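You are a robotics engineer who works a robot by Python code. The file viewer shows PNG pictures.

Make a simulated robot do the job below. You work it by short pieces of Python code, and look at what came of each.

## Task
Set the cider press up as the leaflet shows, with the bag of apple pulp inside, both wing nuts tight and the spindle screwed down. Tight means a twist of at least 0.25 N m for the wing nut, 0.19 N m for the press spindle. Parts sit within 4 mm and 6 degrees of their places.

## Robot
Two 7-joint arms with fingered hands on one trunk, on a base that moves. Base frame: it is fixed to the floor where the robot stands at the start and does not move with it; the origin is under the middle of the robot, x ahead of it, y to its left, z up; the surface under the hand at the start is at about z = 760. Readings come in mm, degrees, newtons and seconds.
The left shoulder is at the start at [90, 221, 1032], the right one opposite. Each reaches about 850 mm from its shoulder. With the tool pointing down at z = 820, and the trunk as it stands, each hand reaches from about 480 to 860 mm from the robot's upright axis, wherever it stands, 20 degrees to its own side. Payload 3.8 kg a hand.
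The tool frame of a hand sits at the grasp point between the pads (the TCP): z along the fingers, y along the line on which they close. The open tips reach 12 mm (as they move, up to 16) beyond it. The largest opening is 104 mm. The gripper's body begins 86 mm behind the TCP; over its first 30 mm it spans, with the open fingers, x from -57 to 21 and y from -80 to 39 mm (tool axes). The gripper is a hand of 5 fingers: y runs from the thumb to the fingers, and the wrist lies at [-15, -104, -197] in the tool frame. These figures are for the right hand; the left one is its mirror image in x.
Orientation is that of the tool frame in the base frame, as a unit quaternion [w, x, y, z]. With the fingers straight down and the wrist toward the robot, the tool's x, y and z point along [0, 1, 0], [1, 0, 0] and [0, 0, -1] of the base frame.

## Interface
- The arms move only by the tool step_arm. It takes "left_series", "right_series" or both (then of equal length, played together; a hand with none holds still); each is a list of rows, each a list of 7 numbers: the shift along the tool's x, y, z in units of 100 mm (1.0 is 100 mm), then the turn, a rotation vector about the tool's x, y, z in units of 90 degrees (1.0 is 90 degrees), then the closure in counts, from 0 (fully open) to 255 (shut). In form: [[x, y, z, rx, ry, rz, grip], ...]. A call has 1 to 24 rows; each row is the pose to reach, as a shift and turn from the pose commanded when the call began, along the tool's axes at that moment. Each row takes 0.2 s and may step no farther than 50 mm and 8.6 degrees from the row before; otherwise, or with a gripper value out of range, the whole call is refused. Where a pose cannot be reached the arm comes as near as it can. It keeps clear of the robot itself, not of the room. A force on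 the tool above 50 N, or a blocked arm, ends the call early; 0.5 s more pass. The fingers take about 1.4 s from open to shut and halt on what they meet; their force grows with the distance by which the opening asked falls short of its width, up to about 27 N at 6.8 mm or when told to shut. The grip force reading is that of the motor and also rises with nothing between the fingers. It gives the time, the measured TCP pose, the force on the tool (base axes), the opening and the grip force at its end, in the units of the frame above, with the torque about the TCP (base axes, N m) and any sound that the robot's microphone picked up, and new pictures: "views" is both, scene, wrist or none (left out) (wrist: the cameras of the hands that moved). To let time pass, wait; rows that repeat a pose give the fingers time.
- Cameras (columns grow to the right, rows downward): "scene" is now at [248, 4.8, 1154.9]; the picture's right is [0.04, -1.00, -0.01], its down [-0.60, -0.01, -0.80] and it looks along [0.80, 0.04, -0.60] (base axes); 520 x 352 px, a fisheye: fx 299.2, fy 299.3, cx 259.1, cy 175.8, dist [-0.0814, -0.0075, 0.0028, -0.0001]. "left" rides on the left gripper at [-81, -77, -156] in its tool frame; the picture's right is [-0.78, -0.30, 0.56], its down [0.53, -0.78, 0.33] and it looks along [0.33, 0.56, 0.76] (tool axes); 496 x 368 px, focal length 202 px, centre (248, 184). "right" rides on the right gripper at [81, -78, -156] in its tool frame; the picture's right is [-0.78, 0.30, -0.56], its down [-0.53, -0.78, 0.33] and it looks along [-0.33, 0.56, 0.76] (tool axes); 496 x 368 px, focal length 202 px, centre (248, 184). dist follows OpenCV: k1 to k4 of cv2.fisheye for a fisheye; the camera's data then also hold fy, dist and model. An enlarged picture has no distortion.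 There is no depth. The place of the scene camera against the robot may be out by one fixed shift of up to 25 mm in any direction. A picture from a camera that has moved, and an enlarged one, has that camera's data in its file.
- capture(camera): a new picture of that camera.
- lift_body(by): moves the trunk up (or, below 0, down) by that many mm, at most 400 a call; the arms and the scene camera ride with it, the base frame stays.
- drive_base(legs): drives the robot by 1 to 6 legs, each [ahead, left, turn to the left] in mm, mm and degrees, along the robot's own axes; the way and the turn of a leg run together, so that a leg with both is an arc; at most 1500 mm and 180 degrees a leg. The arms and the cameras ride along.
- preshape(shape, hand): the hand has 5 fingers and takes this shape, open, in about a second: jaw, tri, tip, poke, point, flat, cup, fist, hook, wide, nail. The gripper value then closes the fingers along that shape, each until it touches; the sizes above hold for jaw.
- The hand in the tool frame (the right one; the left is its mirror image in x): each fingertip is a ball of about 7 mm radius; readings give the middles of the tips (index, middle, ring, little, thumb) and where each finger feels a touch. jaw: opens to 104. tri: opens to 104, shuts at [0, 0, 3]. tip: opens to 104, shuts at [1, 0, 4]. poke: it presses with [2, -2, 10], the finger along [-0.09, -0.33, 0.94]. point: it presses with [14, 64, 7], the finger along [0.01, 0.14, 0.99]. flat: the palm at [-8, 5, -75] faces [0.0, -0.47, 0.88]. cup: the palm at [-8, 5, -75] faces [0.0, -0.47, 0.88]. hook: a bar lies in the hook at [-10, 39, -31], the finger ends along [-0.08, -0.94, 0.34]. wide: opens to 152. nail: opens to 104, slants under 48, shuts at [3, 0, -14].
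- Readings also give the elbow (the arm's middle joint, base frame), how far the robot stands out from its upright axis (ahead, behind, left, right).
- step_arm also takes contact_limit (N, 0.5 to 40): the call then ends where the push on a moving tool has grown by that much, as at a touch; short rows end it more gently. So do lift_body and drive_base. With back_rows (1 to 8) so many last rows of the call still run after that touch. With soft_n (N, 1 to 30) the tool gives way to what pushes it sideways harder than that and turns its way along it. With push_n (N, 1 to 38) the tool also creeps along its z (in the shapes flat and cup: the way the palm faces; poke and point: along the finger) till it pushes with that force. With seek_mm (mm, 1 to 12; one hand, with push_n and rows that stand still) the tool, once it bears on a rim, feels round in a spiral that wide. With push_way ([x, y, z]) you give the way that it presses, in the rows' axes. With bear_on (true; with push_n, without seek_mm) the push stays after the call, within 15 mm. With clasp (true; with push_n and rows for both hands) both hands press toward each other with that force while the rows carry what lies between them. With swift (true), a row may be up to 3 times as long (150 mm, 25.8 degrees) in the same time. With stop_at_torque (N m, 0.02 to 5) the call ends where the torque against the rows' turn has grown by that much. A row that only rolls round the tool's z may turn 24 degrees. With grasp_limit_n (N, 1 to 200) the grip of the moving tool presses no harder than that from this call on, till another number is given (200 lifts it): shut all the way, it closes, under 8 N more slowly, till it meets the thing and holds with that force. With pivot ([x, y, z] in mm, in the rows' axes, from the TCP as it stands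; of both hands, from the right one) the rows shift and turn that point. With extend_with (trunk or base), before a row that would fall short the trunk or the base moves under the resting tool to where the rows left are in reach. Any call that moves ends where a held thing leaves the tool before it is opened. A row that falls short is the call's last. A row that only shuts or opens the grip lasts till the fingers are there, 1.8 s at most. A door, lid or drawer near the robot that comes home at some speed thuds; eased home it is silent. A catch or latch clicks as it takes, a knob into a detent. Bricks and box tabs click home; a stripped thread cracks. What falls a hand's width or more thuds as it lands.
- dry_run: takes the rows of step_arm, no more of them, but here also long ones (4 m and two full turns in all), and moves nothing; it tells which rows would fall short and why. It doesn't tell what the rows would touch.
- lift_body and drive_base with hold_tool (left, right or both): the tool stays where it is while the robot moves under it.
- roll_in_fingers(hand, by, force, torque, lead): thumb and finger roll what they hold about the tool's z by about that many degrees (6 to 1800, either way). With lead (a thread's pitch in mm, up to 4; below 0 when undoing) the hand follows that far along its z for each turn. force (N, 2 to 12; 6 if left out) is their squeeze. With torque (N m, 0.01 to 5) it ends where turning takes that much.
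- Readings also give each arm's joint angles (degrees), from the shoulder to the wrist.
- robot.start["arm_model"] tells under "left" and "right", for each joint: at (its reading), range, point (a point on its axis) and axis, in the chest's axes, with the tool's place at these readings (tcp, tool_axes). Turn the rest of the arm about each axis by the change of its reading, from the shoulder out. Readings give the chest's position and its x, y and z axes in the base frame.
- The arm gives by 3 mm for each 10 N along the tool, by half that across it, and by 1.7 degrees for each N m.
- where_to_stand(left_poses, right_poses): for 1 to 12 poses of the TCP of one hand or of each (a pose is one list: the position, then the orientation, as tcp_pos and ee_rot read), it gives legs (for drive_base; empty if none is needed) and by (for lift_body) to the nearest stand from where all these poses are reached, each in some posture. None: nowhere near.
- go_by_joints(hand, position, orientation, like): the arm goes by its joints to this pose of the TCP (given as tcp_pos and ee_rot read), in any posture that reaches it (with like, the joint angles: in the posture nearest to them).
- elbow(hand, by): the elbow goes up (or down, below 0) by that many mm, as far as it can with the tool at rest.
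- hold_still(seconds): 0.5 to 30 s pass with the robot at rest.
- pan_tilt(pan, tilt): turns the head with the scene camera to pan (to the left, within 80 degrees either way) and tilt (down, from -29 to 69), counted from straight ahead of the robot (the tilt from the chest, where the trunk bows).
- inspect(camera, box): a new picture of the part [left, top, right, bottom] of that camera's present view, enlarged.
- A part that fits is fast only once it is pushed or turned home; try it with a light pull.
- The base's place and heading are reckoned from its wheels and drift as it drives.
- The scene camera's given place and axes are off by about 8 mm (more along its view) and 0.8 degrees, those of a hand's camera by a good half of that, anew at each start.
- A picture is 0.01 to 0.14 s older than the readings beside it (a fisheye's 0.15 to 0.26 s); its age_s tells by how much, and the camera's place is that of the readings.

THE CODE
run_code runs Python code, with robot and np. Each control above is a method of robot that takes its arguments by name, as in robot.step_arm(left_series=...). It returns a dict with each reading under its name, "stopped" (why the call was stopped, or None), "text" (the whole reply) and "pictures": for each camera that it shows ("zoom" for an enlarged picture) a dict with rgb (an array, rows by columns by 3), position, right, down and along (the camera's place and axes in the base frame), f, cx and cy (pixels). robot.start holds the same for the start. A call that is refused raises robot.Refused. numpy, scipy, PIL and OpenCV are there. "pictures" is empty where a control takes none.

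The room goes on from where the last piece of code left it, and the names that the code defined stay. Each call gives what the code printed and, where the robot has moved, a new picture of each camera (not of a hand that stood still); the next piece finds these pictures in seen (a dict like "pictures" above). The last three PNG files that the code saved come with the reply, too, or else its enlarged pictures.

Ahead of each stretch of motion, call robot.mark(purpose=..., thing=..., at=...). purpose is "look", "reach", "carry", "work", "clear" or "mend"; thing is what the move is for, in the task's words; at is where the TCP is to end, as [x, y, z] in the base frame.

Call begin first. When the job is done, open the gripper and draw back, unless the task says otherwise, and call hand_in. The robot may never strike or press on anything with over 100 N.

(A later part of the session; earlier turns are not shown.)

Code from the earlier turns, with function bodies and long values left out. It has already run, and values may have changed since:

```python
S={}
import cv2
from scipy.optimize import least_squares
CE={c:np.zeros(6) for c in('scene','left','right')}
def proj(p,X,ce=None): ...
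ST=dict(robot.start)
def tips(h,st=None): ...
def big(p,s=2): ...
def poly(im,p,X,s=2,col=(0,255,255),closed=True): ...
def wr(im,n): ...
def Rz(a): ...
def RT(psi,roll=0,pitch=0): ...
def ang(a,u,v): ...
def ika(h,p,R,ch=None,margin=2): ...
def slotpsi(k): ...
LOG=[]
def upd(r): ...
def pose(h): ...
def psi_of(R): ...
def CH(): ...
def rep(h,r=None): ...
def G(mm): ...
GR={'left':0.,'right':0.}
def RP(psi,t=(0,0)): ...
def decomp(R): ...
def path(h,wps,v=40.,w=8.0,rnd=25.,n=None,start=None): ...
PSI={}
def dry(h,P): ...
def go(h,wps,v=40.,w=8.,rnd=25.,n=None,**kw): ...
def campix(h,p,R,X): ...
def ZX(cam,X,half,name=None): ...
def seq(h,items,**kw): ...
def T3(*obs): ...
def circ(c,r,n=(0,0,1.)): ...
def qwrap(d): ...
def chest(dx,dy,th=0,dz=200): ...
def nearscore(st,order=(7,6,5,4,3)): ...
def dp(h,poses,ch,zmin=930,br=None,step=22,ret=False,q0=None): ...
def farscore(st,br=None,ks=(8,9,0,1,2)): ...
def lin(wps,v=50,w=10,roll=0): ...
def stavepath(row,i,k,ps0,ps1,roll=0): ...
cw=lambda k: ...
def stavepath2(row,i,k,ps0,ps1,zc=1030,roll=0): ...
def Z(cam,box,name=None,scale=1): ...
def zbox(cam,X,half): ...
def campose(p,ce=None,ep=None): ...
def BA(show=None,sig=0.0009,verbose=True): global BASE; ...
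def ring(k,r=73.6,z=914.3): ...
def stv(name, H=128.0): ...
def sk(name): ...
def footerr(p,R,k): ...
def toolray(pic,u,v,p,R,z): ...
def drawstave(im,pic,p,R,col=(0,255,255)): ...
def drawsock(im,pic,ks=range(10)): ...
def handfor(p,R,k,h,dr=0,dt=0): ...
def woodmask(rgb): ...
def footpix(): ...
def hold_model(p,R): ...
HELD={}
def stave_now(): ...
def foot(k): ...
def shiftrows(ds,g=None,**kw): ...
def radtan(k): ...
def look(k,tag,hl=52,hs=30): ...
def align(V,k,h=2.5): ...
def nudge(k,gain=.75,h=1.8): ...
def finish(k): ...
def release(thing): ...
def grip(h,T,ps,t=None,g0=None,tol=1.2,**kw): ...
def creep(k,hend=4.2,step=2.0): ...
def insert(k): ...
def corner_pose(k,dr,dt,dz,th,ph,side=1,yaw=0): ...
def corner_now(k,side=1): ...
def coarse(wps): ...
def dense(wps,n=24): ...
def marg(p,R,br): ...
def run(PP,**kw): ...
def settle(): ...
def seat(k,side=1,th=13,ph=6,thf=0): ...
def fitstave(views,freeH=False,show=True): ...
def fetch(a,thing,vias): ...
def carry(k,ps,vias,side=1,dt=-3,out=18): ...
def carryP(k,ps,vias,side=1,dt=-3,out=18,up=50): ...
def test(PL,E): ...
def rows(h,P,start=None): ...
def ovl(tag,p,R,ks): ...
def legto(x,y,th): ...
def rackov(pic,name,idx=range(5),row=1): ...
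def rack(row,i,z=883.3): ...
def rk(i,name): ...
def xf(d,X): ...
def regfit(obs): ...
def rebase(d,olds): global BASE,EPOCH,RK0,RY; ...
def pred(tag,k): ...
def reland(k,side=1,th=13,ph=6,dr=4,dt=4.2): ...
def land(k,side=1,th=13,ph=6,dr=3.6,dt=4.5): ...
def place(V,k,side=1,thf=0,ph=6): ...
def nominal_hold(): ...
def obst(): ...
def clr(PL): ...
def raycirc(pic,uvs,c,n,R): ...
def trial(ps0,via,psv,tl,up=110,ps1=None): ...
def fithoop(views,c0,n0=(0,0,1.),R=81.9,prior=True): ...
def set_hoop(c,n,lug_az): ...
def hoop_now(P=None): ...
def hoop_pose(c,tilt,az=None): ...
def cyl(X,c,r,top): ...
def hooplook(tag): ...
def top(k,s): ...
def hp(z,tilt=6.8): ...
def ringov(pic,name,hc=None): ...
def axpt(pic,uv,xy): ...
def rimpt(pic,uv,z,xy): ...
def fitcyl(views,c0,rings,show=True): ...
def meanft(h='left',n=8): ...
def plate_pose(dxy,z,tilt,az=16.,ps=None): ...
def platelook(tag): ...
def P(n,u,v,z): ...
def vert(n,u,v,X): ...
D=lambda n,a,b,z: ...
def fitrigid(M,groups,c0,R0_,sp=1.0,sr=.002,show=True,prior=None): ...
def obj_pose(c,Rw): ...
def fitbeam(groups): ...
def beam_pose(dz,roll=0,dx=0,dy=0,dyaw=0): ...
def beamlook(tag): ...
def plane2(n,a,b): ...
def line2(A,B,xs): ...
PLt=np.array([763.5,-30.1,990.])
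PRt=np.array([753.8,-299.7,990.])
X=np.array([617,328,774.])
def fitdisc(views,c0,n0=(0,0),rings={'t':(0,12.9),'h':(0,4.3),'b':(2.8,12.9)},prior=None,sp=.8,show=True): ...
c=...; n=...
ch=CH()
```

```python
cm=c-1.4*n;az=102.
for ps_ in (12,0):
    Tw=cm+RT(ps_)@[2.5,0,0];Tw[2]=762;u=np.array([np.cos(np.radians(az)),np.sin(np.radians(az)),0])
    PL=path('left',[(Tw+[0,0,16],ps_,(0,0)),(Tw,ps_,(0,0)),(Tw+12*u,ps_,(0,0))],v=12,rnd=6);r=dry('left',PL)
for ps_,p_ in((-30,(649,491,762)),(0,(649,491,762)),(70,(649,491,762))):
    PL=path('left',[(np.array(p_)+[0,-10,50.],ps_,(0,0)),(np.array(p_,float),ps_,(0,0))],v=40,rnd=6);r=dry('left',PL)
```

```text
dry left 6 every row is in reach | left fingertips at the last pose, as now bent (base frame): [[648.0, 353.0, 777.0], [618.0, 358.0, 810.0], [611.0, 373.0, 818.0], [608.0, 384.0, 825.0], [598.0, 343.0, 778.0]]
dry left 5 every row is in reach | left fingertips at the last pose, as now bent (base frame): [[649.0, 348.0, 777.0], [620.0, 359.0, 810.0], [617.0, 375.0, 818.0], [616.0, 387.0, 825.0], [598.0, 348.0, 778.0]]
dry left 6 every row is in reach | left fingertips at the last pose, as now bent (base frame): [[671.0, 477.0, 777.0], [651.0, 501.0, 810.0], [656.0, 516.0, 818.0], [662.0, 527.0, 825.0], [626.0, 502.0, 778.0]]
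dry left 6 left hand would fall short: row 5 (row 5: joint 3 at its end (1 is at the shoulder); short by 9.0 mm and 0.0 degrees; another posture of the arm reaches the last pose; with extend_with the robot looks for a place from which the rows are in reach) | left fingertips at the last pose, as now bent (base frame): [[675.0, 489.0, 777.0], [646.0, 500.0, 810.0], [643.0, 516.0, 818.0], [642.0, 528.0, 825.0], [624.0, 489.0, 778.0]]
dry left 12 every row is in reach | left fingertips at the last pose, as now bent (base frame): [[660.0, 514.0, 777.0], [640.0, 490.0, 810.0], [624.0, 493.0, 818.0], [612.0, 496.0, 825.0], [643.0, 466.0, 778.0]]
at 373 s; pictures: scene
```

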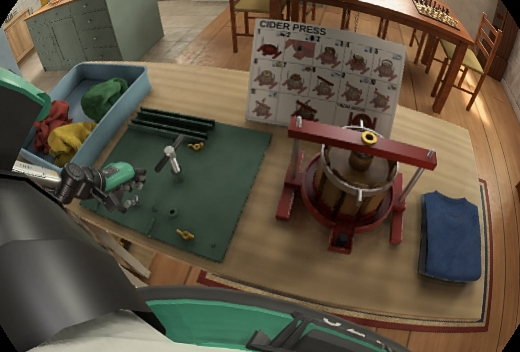

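```python
Tw=cm+RT(10)@[2.0,0,0];Tw[2]=762
robot.mark(purpose='mend',thing='washer',at=[float(x) for x in Tw])
r=go('left',[(Tw+[0,0,18],10,(0,0)),(Tw+[0,0,8],10,(0,0))],v=14,rnd=6)
r=seq('left',[(Tw+[0,0,z],10,None,G(36)) for z in(4,1,-1.5,-4,-6)],contact_limit=2);tp=tips('left')[[0,4]];print(tp,RT(10).T@(tp.mean(0)-cm))
p0,_=pose('left');S['w6l']=ZX('left',p0+[0,0,10],42,'a.png');S['w6s']=ZX('scene',p0+[0,0,10],15,'b.png')
```

```text
left t 374.3 p [626.7 339.1 773.2] psi 10.2 tilt [ 0.09 -0.07] F [0.4, -0.6, 0.5] T [0.02, 0.0, 0.02] open 35.5 gf 0.0 q [74.0, 97.6, -139.1, 110.5, -23.2, -31.4, 127.9] stop: None
    left joints allow a turn about the tool's z of: [20.0, -110.0] | stops so far: 1
left t 375.6 p [624.7 337.9 762.5] psi 9.7 tilt [0.3  0.35] F [0.3, -0.9, 0.5] T [-0.02, -0.02, 0.0] open 35.9 gf 0.0 q [73.6, 95.2, -140.6, 109.3, -25.1, -32.9, 130.9] stop: stopped in row 3 (left hand): the force on the tool changed by as much as was asked; the commanded pose now lies on the row's line, as far along as the tool got
    left_touch: [[-4.4, 20.6, -6.2], -, -, -, -] | left joints allow a turn about the tool's z of: [20.0, -100.0] | stops so far: 1 | stopped in row 3 (left hand): the force on the tool changed by as much as was asked; the commanded pose now lies on the row's line, as far along as the tool got
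[[650.29 339.94 776.15]
 [599.58 331.6  777.72]] [-0.17 -0.52 -2.02]
at 376 s; pictures: scene, left, a.png, b.png
```

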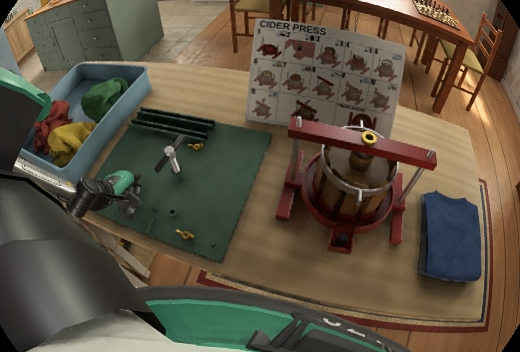

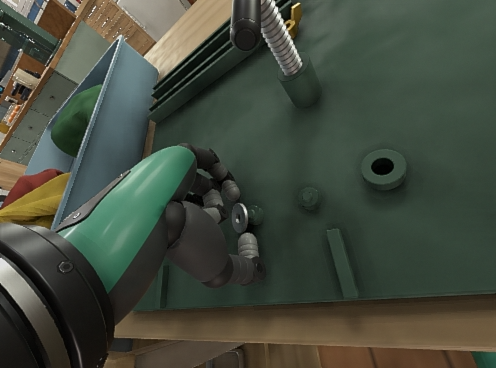

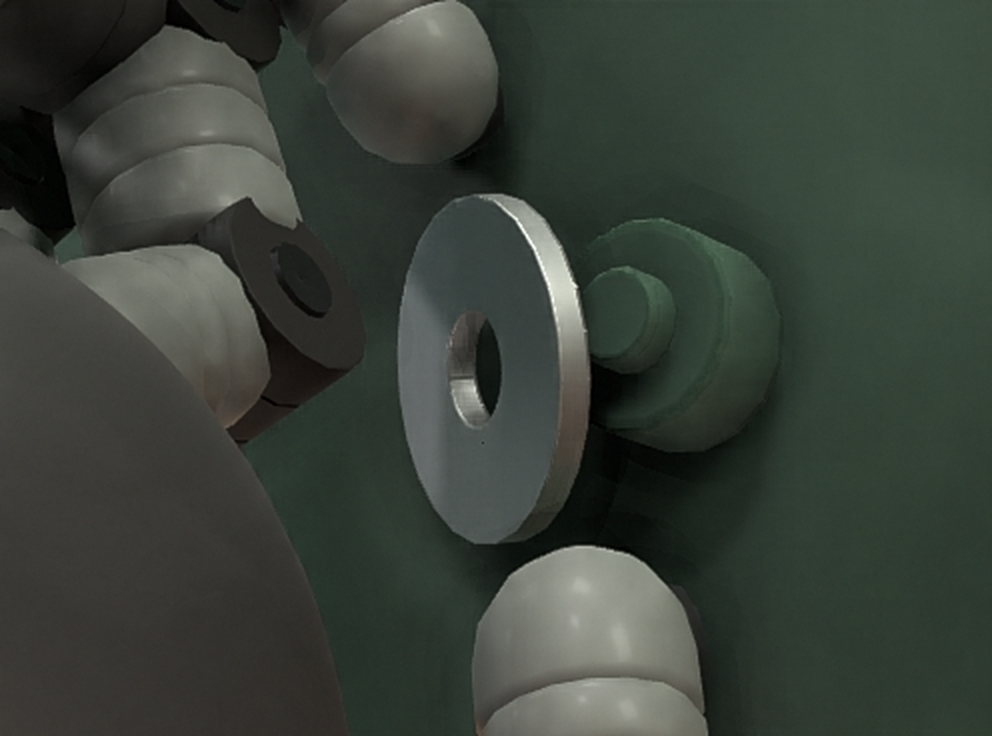

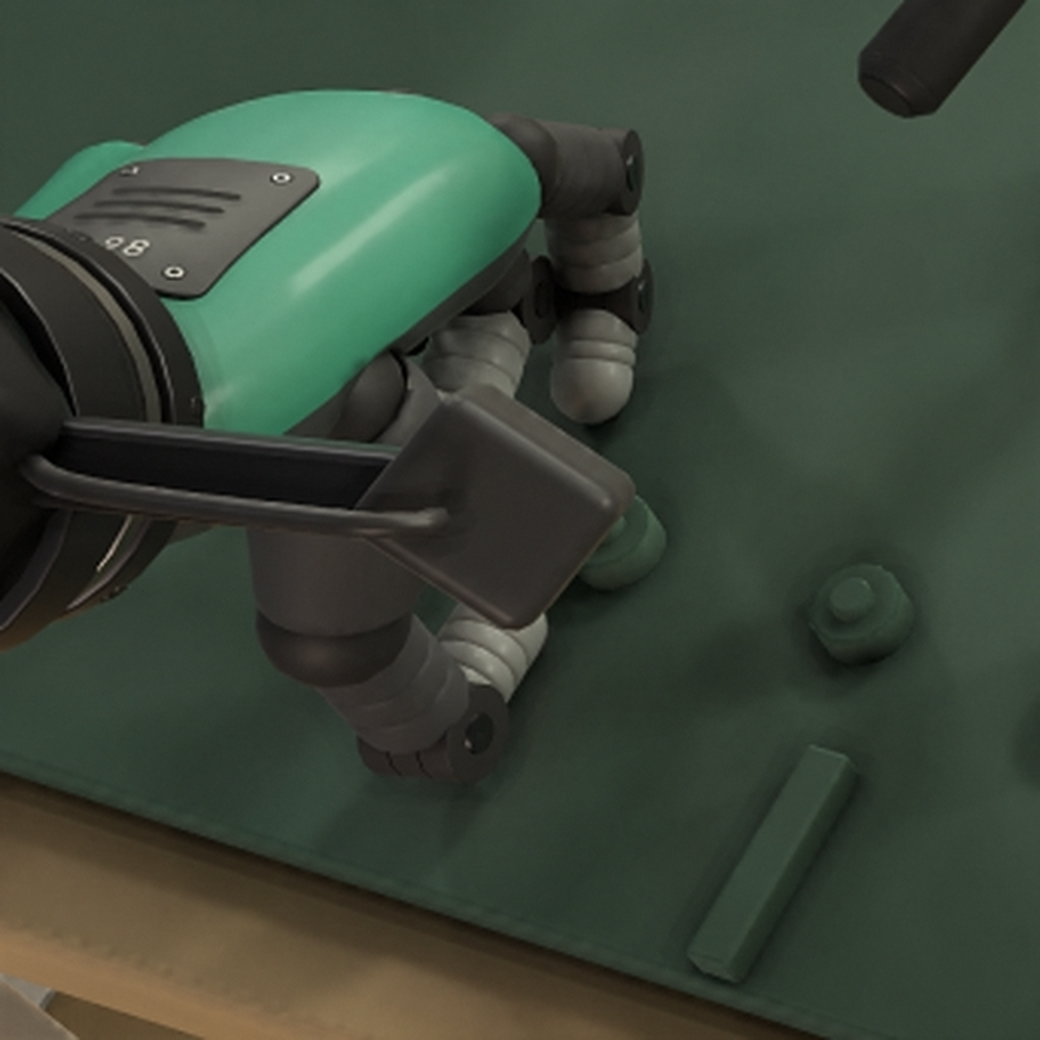

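```python
r=upd(robot.step_arm(left_series=[[0,0,0,0,0,0,255.]],grasp_limit_n=2.5));GR['left']=255.;rep('left',r);print(ST['left_fingertips'])
r=shiftrows([u*4+[0,0,.7],u*9+[0,0,1],u*13+[0,0,1]]);print(ST['left_fingertips'])
p0,_=pose('left');S['w7l']=ZX('left',p0+[0,0,10],42,'a.png')
```

```text
left t 377.1 p [624.9 337.9 762.5] psi 9.7 tilt [0.3  0.35] F [-0.4, 0.1, 0.7] T [0.01, -0.01, 0.0] open 19.9 gf 2.6 q [73.6, 95.1, -140.6, 109.3, -25.0, -32.8, 130.8] stop: None
    left_mean force: [-0.17, 0.13, 0.28] | left_touch: [[-3.2, 10.4, -13.9], -, -, -, [-2.5, -13.5, -14.3]] | right_mean force: [0.12, 0.04, 0.22] | left joints allow a turn about the tool's z of: [20.0, -100.0] | stops so far: 1
[[-3.1, 16.0, -14.3], [8.9, -3.3, -51.9], [25.4, -6.7, -60.1], [36.8, -8.2, -64.9], [-1.9, -19.1, -15.5]]
left t 378.2 p [621.4 349.  764.2] psi 9.7 tilt [0.3  0.35] F [0.1, -0.3, 0.5] T [0.0, 0.0, -0.02] open 19.9 gf 2.6 q [73.5, 96.9, -140.3, 108.4, -26.9, -30.8, 131.6] stop: None
    left_touch: [[-3.3, 10.6, -14.2], -, -, -, [-2.1, -13.1, -15.2]] | left joints allow a turn about the tool's z of: [20.0, -110.0] | stops so far: 1
[[-3.1, 16.0, -14.3], [8.9, -3.3, -51.9], [25.4, -6.7, -60.1], [36.8, -8.2, -64.9], [-1.9, -19.1, -15.5]]
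at 378 s; pictures: scene, left, a.png
```

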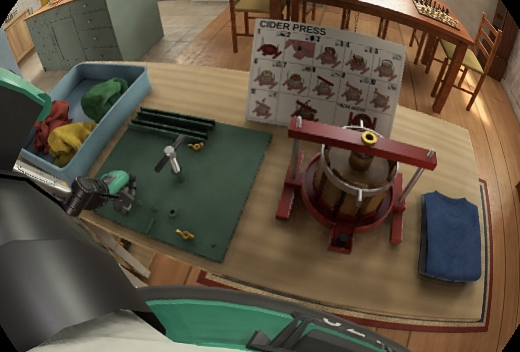

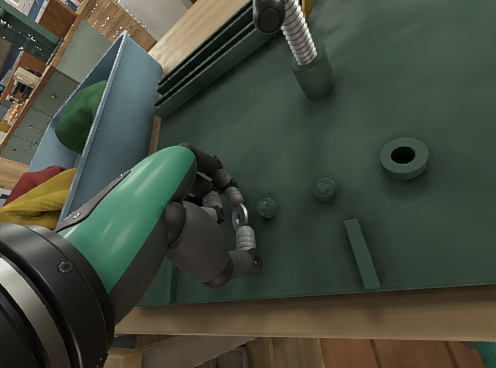

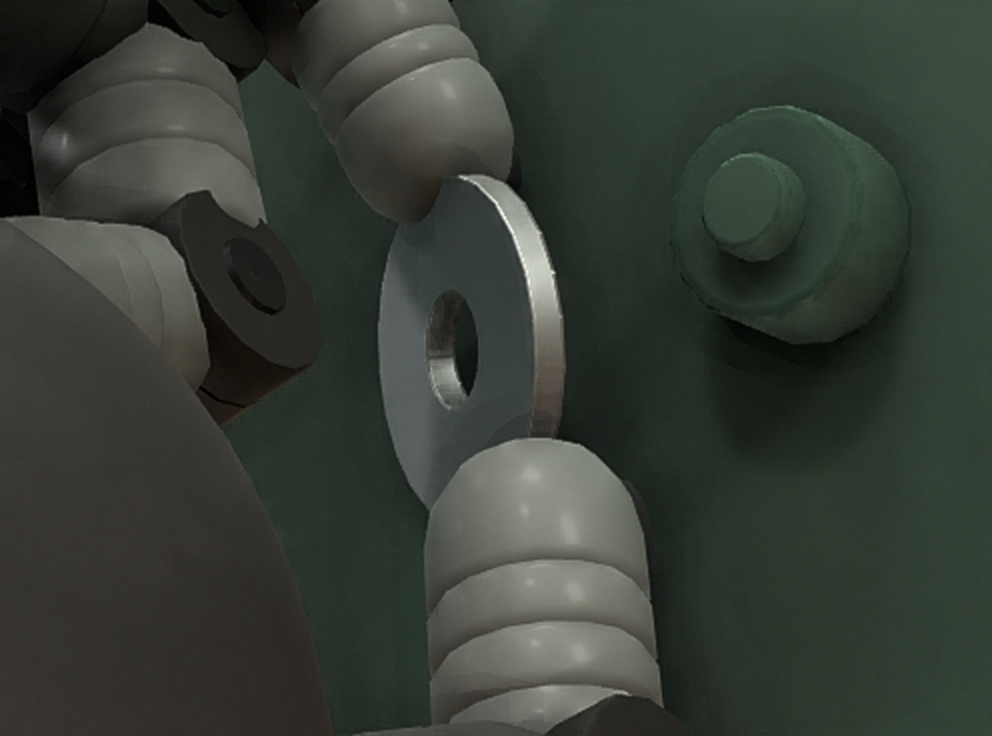

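```python
r=upd(robot.hold_still(seconds=3));print(ST['left_fingertips'],ST['left_touch'],ST['left_grip_force'])
S['w8l']=ZX('left',p0+[0,0,10],42,'a.png')
d=np.abs(S['w8l']['rgb'].astype(int)-S['w7l']['rgb'].astype(int)).sum(2);wr(cv2.resize(np.clip(d,0,255).astype('uint8'),None,fx=2,fy=2),'c.png')
```

```text
[[-3.1, 16.0, -14.3], [8.9, -3.3, -51.9], [25.4, -6.7, -60.1], [36.8, -8.2, -64.9], [-1.9, -19.1, -15.5]] [[-2.8, 11.5, -13.8], None, None, None, [-1.5, -12.9, -15.1]] 2.2
at 381 s; pictures: scene, a.png, c.png
```

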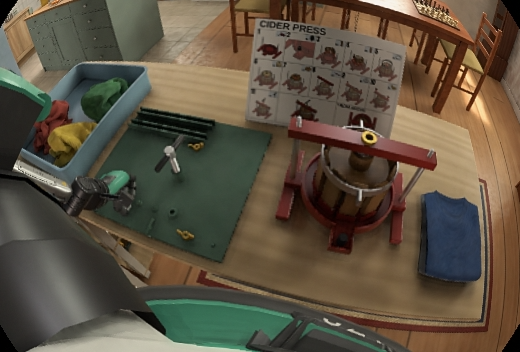

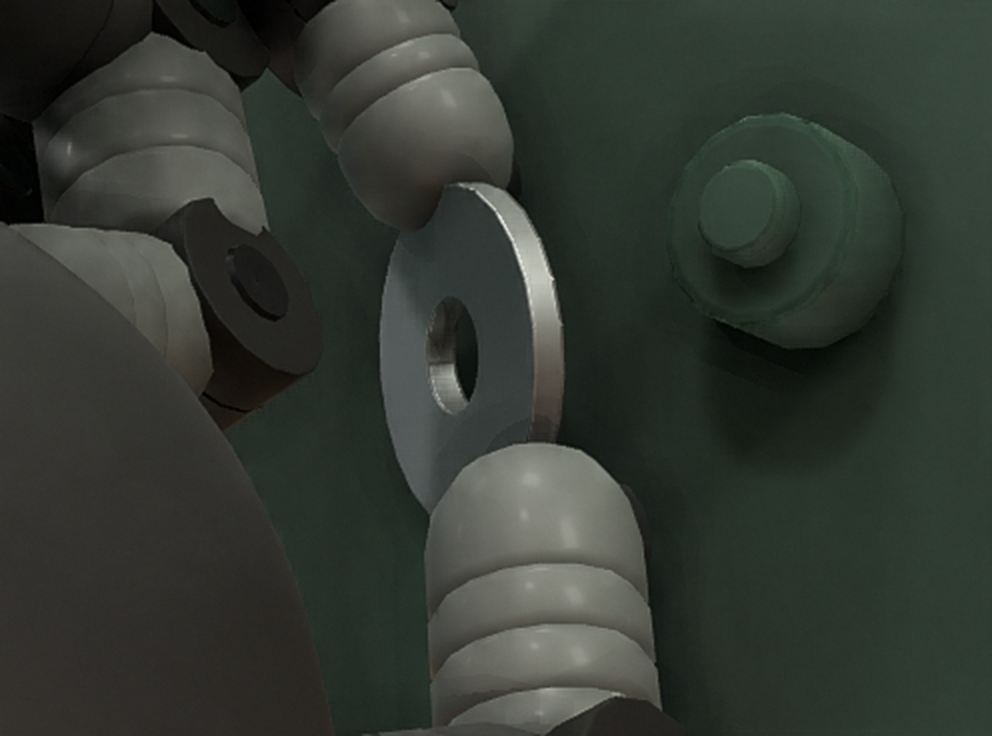

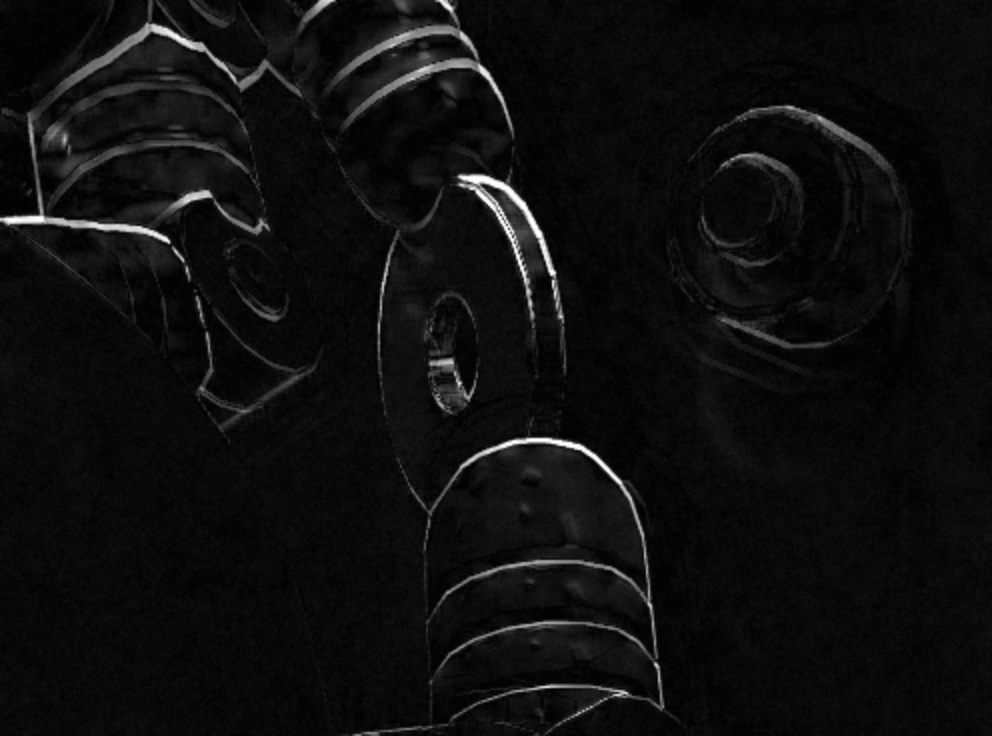

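```python
def tipmid(): 
    t=tips('left');return (t[0]+t[4])/2
def set_disc(c,n):
    p0,Rh=pose('left');x=Rh[:,1]-n*(Rh[:,1]@n);x/=np.linalg.norm(x);HELD['p']=Rh.T@(c-p0);HELD['R']=Rh.T@np.stack([x,np.cross(n,x),n],1)
tm=tipmid()
c,n=fitdisc([(S['w8l'],{'t':[(455,183),(480,192),(505,232),(525,300),(535,370),(532,430),(400,232),(385,285),(380,350),(392,440),(415,492)],'h':[(448,297),(428,330),(430,385),(455,414),(477,370),(470,320)],'b':[(490,188),(520,220),(548,275),(563,350),(558,420)]})],tm+[0,0,1],(-.1,.55),prior=lambda c,n:(c-1.4*n-tm)/1.2)
set_disc(c,n);print(HELD['p'],HELD['R'][:,2],c-1.4*n-tm)
ch=CH()
for nm,Pt in(('L',PLt),('R',PRt)):
    for az in(20,0,-20,-45,-70,-90):
        A=obj_pose(Pt+[0,0,8],Rz(az));q,el,mg=ika('left',A[0],A[1],ch,0);ok=(q[:,5]<0)&(el[:,2]>1020)
        cam=A[0]+A[1]@[-81,-77,-156];w=A[0]+A[1]@[15,-104,-197]
        print(nm,az,round(A[3]),decomp(A[1])[1].round(),'margin',mg[ok].max().round() if ok.any() else None,'cam',cam.round(),'wrist',w.round())
```

```text
centre [620.89 348.36 780.24] n [-0.07  0.5   0.86] tilt 30.1 rms 1.41
[ -0.36  -0.57 -16.14] [ 0.51  0.01 -0.86] [0.71 1.57 0.04]
L 20 20 [-0. 30.] margin 19.0 cam [ 739. -188. 1077.] wrist [ 692. -140. 1161.]
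L 0 0 [-0. 30.] margin 22.0 cam [ 687. -171. 1077.] wrist [ 659. -109. 1161.]
L -20 -20 [-0. 30.] margin 26.0 cam [ 643. -136. 1077.] wrist [ 639.  -68. 1161.]
L -45 -45 [-0. 30.] margin 19.0 cam [ 610.  -75. 1077.] wrist [ 634.  -12. 1161.]
L -70 -70 [-0. 30.] margin 18.0 cam [ 605.   -6. 1077.] wrist [ 654.   41. 1161.]
L -90 -90 [-0. 30.] margin 23.0 cam [ 623.   47. 1077.] wrist [ 685.   74. 1161.]
R 20 20 [-0. 30.] margin None cam [ 730. -458. 1077.] wrist [ 683. -409. 1161.]
R 0 0 [-0. 30.] margin None cam [ 677. -440. 1077.] wrist [ 649. -378. 1161.]
R -20 -20 [-0. 30.] margin 12.0 cam [ 634. -405. 1077.] wrist [ 629. -338. 1161.]
R -45 -45 [-0. 30.] margin 25.0 cam [ 600. -345. 1077.] wrist [ 625. -281. 1161.]
R -70 -70 [-0. 30.] margin 36.0 cam [ 596. -275. 1077.] wrist [ 644. -228. 1161.]
R -90 -90 [-0. 30.] margin 42.0 cam [ 613. -223. 1077.] wrist [ 675. -195. 1161.]
at 381 s; pictures: none, as the robot has not moved
```

```python
A=obj_pose(PRt+[0,0,9],Rz(-72));tA=decomp(A[1])[1];E=obj_pose(PRt+[0,0,-9],Rz(-72));p0,_=pose('left')
PL=path('left',[(p0+[6,-6,60],6,(0,2)),(np.array([700,250,930.]),-15,(0,8)),(np.array([750,20,1030.]),-45,(0,18)),(A[0]+[0,25,32],A[3]+2,tA),(A[0],A[3],tA)],v=40,w=7,rnd=30)
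t_=test(PL,E);print(len(PL),t_,A[0])
def sp_clear(q):
    pts=np.array([[0,25,-14],[0,-25,-14],[0,50,-45],[0,-50,-14],[-24,39,-90],[-81,-77,-156],[50,30,-45]])@q[1].T+q[0]
    return round(min(cyl(pts,(x,244),10,880) for x in range(676,765,8))),round(cyl(pts,PLt,5,990))
print([sp_clear(q) for q in PL])
if 'every row' in t_:
    robot.mark(purpose='carry',thing='washer',at=[float(x) for x in E[0]])
    r=run({'left':PL});settle();print(ST['left_fingertips'],ST['left_touch'])
def postlook(tag,Pt,cams='lsr',hl=30,up=4):
    X=Pt+[0,0,up];cc,RR=hoop_now()
    for k,cam,h,nm in(('l','left',hl,'a.png'),('s','scene',12,'b.png'),('r','right',17,'c.png')):
        if k not in cams: continue
        pic=S[tag+k]=ZX(cam,X,h);im=big(pic);poly(im,pic,circ(cc,12.9,RR[:,2]));poly(im,pic,circ(Pt,3),col=(255,0,0));wr(im,nm)
postlook('w9',PRt)
```

```text
22 every row is in reach [ 762.08 -297.7   985.27]
[(74, 344), (70, 338), (67, 320), (43, 297), (38, 267), (58, 237), (76, 204), (96, 170), (122, 141), (152, 115), (184, 89), (216, 68), (248, 54), (276, 53), (305, 57), (336, 68), (368, 87), (401, 116), (435, 148), (468, 181), (492, 207), (500, 219)]
left t 386.1 p [ 761.4 -295.   986.8] psi -71.9 tilt [-0.45 30.81] F [-0.6, 1.0, 0.1] T [-0.01, 0.0, -0.02] open 20.2 gf 2.4 q [65.4, 13.0, -80.1, 91.3, 25.1, -66.3, 15.3] stop: None
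    left_touch: [[-2.6, 10.4, -14.0], -, -, -, [-2.0, -13.1, -14.7]] | left joints allow a turn about the tool's z of: [100.0, -100.0] | stops so far: 1
[[-3.1, 16.0, -14.3], [8.9, -3.3, -51.9], [25.4, -6.7, -60.1], [36.8, -8.2, -64.9], [-1.9, -19.1, -15.5]] [[-2.6, 11.6, -13.5], None, None, None, [-1.9, -13.7, -14.8]]
at 387 s; pictures: scene, left, a.png, b.png, c.png
```

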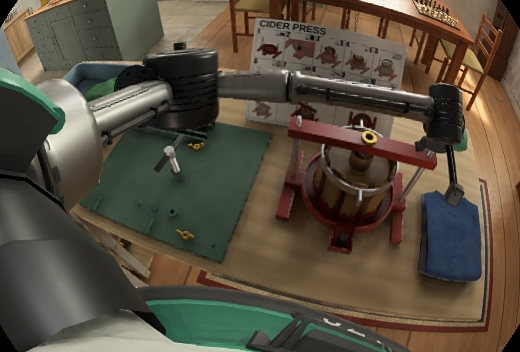

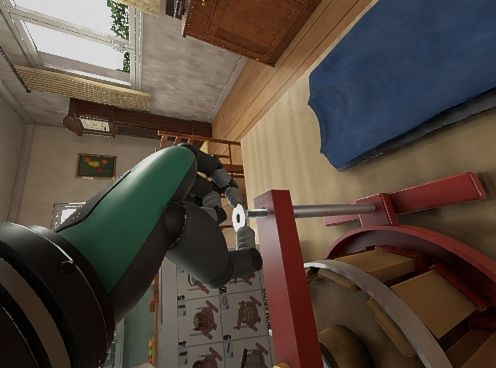

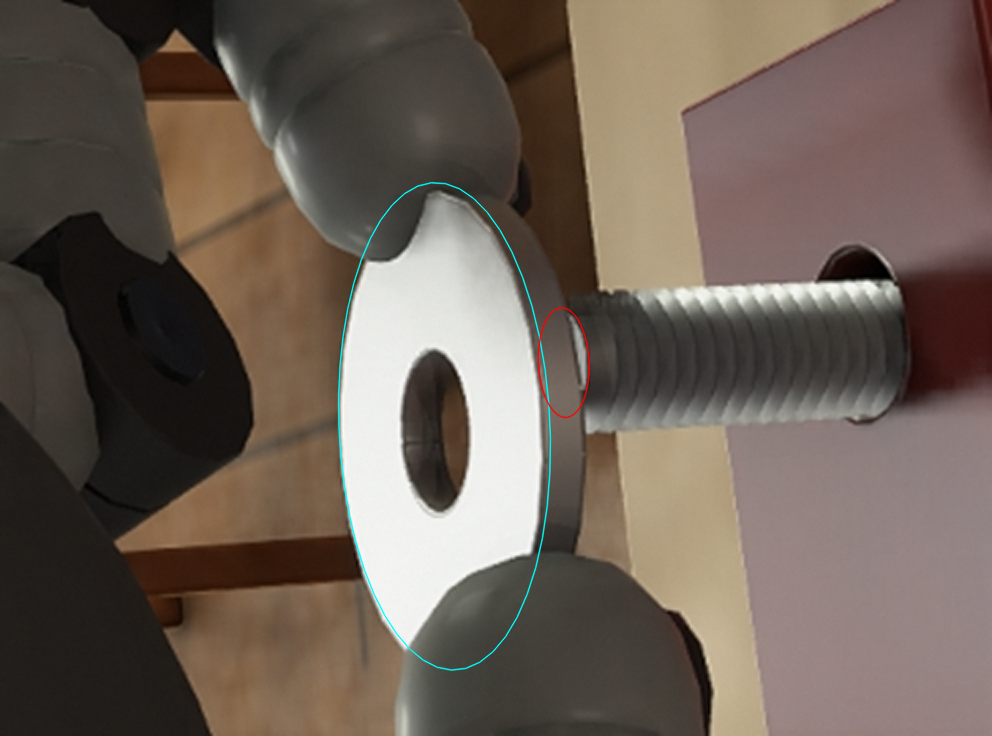

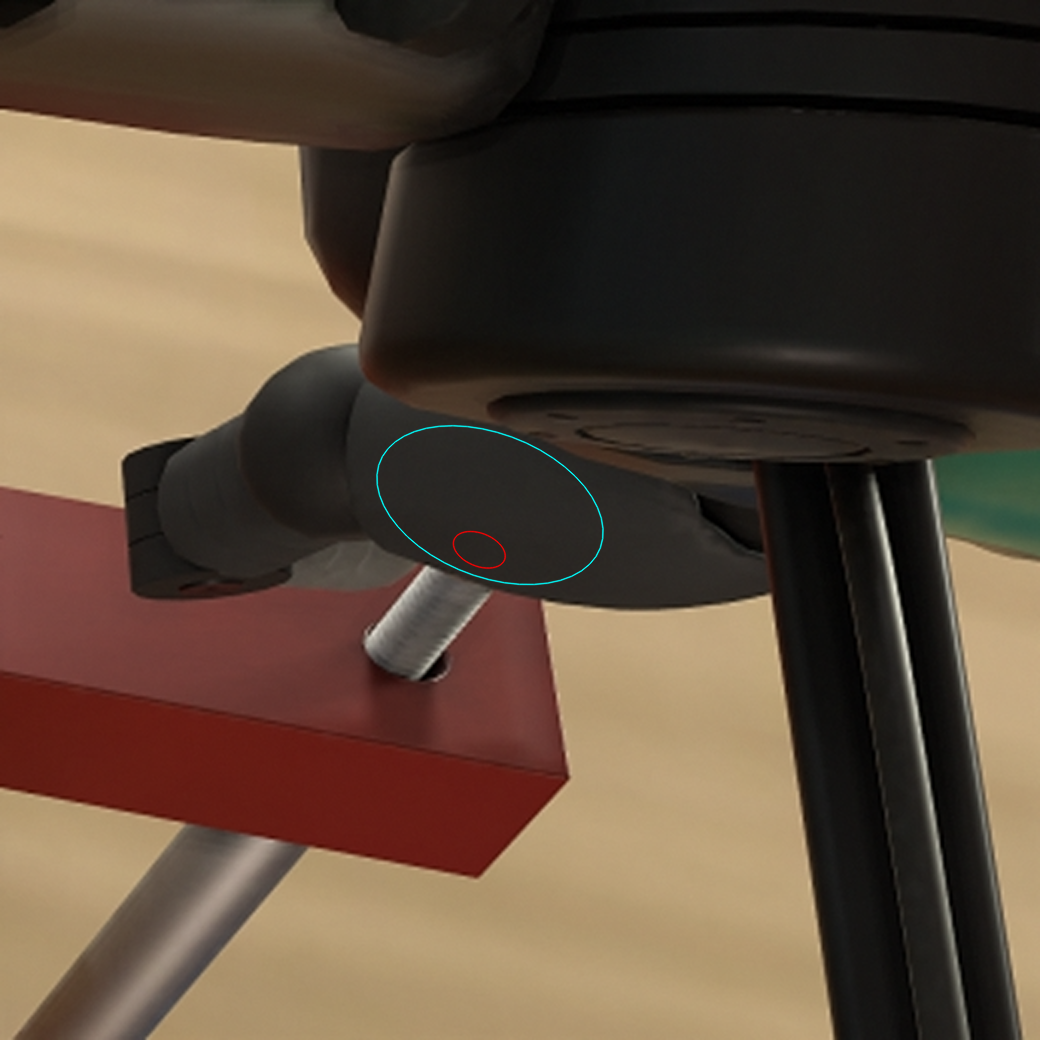

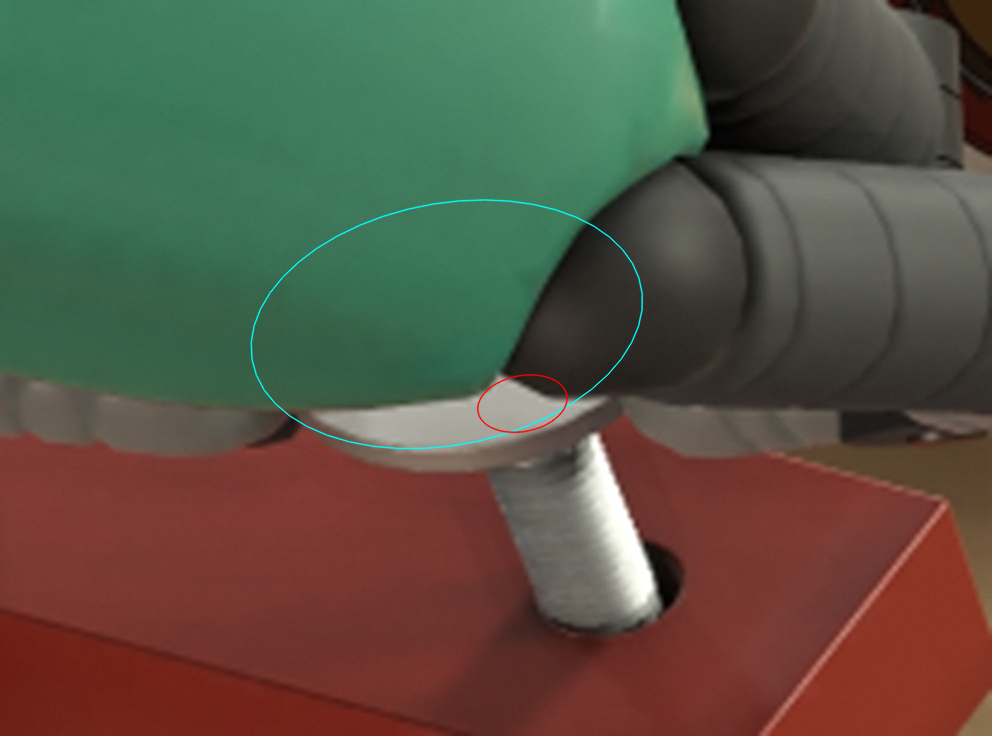

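```python
print(pose('left'))
print(hoop_now())
print(HELD)
print(PSI,GR)
```

```text
(array([ 761.8, -294.6,  984.6]), array([[ 0.82,  0.31,  0.49],
       [ 0.27, -0.95,  0.15],
       [ 0.51,  0.01, -0.86]]))
(array([ 753.46, -296.62,  998.29]), array([[ 0.31,  0.95, -0.  ],
       [-0.95,  0.31,  0.  ],
       [ 0.  ,  0.  ,  1.  ]]))
{'p': array([ -0.36,  -0.57, -16.14]), 'R': array([[-0.  ,  0.86,  0.51],
       [ 1.  , -0.  ,  0.01],
       [ 0.  ,  0.51, -0.86]])}
{'left': np.float64(-71.90967198279283)} {'left': 255.0, 'right': 0.0}
at 387 s; pictures: none, as the robot has not moved
```

```python
print({k:(v if k not in('pictures','text') else '...') for k,v in ST.items()} if isinstance(ST,dict) else ST)
postlook('wa1',PRt)
```

```text
,  64.,  65.,  66.,  67.,  68.,  69.,  70.,  71.,  72.,  73.,  74.,  75.,  76.,
        77.,  78.,  79.,  80.,  81.,  82.,  83.,  84.,  85.,  86.,  87.,  88.,  89.,  90.,  91.,  92.,  93.,  94.,  95.,  96.,  97.,  98.,  99., 100., 101.,
       102., 103., 104., 105., 106., 107., 108., 109., 110., 111., 112., 113., 114., 115., 116., 117., 118., 119., 120., 121., 122., 123., 124., 125., 126.,
       127., 128., 129., 130., 131., 132., 133., 134., 135., 136., 137., 138., 139., 140., 141., 142., 143., 144.]), 'd4': array([620.97, 621.37, 621.72, 622.03, 622.29, 622.5 , 622.66, 622.77, 622.84, 622.86, 622.84, 622.76, 622.64, 622.47, 622.26, 622.  , 621.69, 621.33, 620.92,
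       620.47, 619.97, 619.43, 618.84, 618.2 , 617.51, 616.78, 616.  , 615.17, 614.3 , 613.38, 612.41, 611.4 , 610.34, 609.23, 608.08, 606.88, 605.64, 604.35,
       603.01, 601.63, 600.2 , 598.73, 597.21, 595.65, 594.04, 592.38, 590.68, 588.94, 587.15, 585.32, 583.44, 581.52, 579.56, 577.55, 575.49, 573.4 , 571.26,
       569.07, 566.84, 564.57, 562.26, 559.91, 557.51, 555.07, 552.59, 550.06, 547.5 , 544.89, 542.24, 539.55, 536.82, 534.05, 531.24, 528.39, 525.5 , 522.57,
       519.6 , 516.59, 513.54, 510.45, 507.32, 504.16, 500.96, 497.72, 494.44, 491.12, 487.77, 484.38, 480.95, 477.49, 473.99, 470.46, 466.89, 463.29, 459.65,
       455.97, 452.26, 448.52, 444.74, 440.93, 437.09, 433.22, 429.31, 425.37, 421.39, 417.39, 413.35, 409.29, 405.19, 401.06, 396.91, 392.72, 388.5 , 384.26,
       379.99, 375.68, 371.35, 367.  , 362.61, 358.2 , 353.76, 349.3 , 344.81, 340.3 , 335.76, 331.19, 326.6 , 321.99, 317.36, 312.7 , 308.02, 303.31, 298.59,
       293.84, 289.07, 284.29, 279.48, 274.65, 269.8 , 264.94, 260.06, 255.16, 250.24]), 'i4': np.int64(9)}, 'right': {'at': [113.46, 32.16, -57.07, 111.49, -109.12, 112.68, -111.88], 'range': [[-66.0, 170.0], [-23.0, 147.0], [-147.0, 147.0], [2.0, 144.0], [-164.0, 164.0], [-115.0, 115.0], [-172.0, 172.0]], 'point': [[39.6, -152.1, 0.2], [39.6, -221.2, 0.2], [107.6, -267.8, 29.7], [272.1, -355.6, 118.7], [284.5, -272.7, 188.4], [261.2, -81.7, 301.3], [305.4, -81.7, 268.5]], 'axis': [[0.0, -1.0, -0.0001], [0.3984, 0.0001, -0.9172], [0.7765, -0.5323, 0.3372], [-0.5998, -0.4603, 0.6546], [-0.1047, 0.8561, 0.5061], [-0.5531, 0.3728, -0.745], [0.8029, 0.0001, -0.5961]], 'slides': [False, False, False, False, False, False, False], 'tcp': [417.1, -66.7, 141.5], 'tool_axes': [[0.0, 1.0, 0.0001], [0.9593, 0.0, 0.2825], [0.2825, 0.0001, -0.9593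]], 'P': array([[  39.6, -152.1,    0.2],
       [  39.6, -221.2,    0.2],
       [ 107.6, -267.8,   29.7],
       [ 272.1, -355.6,  118.7],
       [ 284.5, -272.7,  188.4],
       [ 261.2,  -81.7,  301.3],
       [ 305.4,  -81.7,  268.5]]), 'A': array([[ 0.  , -1.  , -0.  ],
       [ 0.4 ,  0.  , -0.92],
       [ 0.78, -0.53,  0.34],
       [-0.6 , -0.46,  0.65],
       [-0.1 ,  0.86,  0.51],
       [-0.55,  0.37, -0.75],
       [ 0.8 ,  0.  , -0.6 ]]), 'q0': array([ 113.46,   32.16,  -57.07,  111.49, -109.12,  112.68, -111.88]), 'rg': array([[ -66.,  170.],
       [ -23.,  147.],
       [-147.,  147.],
       [   2.,  144.],
       [-164.,  164.],
       [-115.,  115.],
       [-172.,  172.]]), 't4': array([  2.,   3.,   4.,   5.,   6.,   7.,   8.,   9.,  10.,  11.,  12.,  13.,  14.,  15.,  16.,  17.,  18.,  19.,  20.,  21.,  22.,  23.,  24.,  25.,  26.,
        27.,  28.,  29.,  30.,  31.,  32.,  33.,  34.,  35.,  36.,  37.,  38.,  39.,  40.,  41.,  42.,  43.,  44.,  45.,  46.,  47.,  48.,  49.,  50.,  51.,
        52.,  53.,  54.,  55.,  56.,  57.,  58.,  59.,  60.,  61.,  62.,  63.,  64.,  65.,  66.,  67.,  68.,  69.,  70.,  71.,  72.,  73.,  74.,  75.,  76.,
        77.,  78.,  79.,  80.,  81.,  82.,  83.,  84.,  85.,  86.,  87.,  88.,  89.,  90.,  91.,  92.,  93.,  94.,  95.,  96.,  97.,  98.,  99., 100., 101.,
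       102., 103., 104., 105., 106., 107., 108., 109., 110., 111., 112., 113., 114., 115., 116., 117., 118., 119., 120., 121., 122., 123., 124., 125., 126.,
       127., 128., 129., 130., 131., 132., 133., 134., 135., 136., 137., 138., 139., 140., 141., 142., 143., 144.]), 'd4': array([621.01, 621.41, 621.76, 622.07, 622.32, 622.53, 622.7 , 622.81, 622.88, 622.9 , 622.87, 622.8 , 622.68, 622.51, 622.29, 622.03, 621.72, 621.36, 620.96,
       620.51, 620.01, 619.46, 618.87, 618.23, 617.54, 616.81, 616.03, 615.2 , 614.33, 613.41, 612.44, 611.43, 610.37, 609.26, 608.11, 606.91, 605.67, 604.38,
       603.04, 601.66, 600.23, 598.76, 597.24, 595.67, 594.06, 592.41, 590.71, 588.97, 587.18, 585.34, 583.47, 581.55, 579.58, 577.57, 575.52, 573.42, 571.28,
       569.09, 566.87, 564.6 , 562.28, 559.93, 557.53, 555.09, 552.61, 550.08, 547.52, 544.91, 542.26, 539.57, 536.84, 534.07, 531.26, 528.41, 525.52, 522.58,
       519.61, 516.6 , 513.55, 510.47, 507.34, 504.17, 500.97, 497.73, 494.45, 491.13, 487.78, 484.39, 480.96, 477.5 , 474.  , 470.47, 466.9 , 463.29, 459.65,
       455.98, 452.27, 448.53, 444.75, 440.94, 437.1 , 433.22, 429.31, 425.37, 421.4 , 417.39, 413.36, 409.29, 405.19, 401.07, 396.91, 392.72, 388.51, 384.26,
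       379.99, 375.69, 371.36, 367.  , 362.61, 358.2 , 353.76, 349.3 , 344.81, 340.29, 335.75, 331.19, 326.6 , 321.99, 317.35, 312.69, 308.01, 303.31, 298.58,
       293.84, 289.07, 284.28, 279.47, 274.64, 269.8 , 264.93, 260.05, 255.15, 250.23]), 'i4': np.int64(9)}}, "left joints allow a turn about the tool's z of": [100.0, -100.0], "right joints allow a turn about the tool's z of": [140.0, 0.0], 'left_mean force': [-0.01, 0.27, -0.11], 'left_touch': [[-2.6, 11.6, -13.5], None, None, None, [-1.9, -13.7, -14.8]], 'right_mean force': [-0.13, -0.38, -0.22], 'heard': 'snap', 'stopped in row 9 (left hand)': "the force on the tool changed by as much as was asked; the commanded pose now lies on the row's line, as far along as the tool got", 'right_touch': [[4.4, 2.0, 10.9], None, None, None, None], 'stopped in row 8 (right hand)': "the force on the tool changed by as much as was asked; the commanded pose now lies on the row's line, as far along as the tool got", 'the right hand was carried 23.0 mm aside': '', 'stops so far': 1, 'stopped in leg 1': "the robot was blocked (the scanner: something stands in the base's way); the commanded pose is now the measured one", 'stopped in row 10 (left hand)': "the force on the tool changed by as much as was asked; the commanded pose now lies on the row's line, as far along as the tool got", 'stopped in row 4 (left hand)': 'the held thing left the tool; the commanded pose is now the measured one', 'stopped in row 6 (left hand)': "the force on the tool changed by as much as was asked; the commanded pose now lies on the row's line, as far along as the tool got", 'stopped in row 11 (left hand)': "the force on the tool changed by as much as was asked; the commanded pose now lies on the row's line, as far along as the tool got", 'stopped in row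 7 (left hand)': "the force on the tool changed by as much as was asked; the commanded pose now lies on the row's line, as far along as the tool got", 'stopped in row 8 (left hand)': "the force on the tool changed by as much as was asked; the commanded pose now lies on the row's line, as far along as the tool got", 'stopped in row 3 (left hand)': "the force on the tool changed by as much as was asked; the commanded pose now lies on the row's line, as far along as the tool got", 'stopped in row 15 (left hand)': "the force on the tool changed by as much as was asked; the commanded pose now lies on the row's line, as far along as the tool got", 'stopped in row 5 (left hand)': "the force on the tool changed by as much as was asked; the commanded pose now lies on the row's line, as far along as the tool got", 'stopped in row 18 (left hand)': "the force on the tool changed by as much as was asked; the commanded pose now lies on the row's line, as far along as the tool got", 'stopped in row 16 (left hand)': "the force on the tool changed by as much as was asked; the commanded pose now lies on the row's line, as far along as the tool got"}
at 387 s; pictures: a.png, b.png, c.png
```

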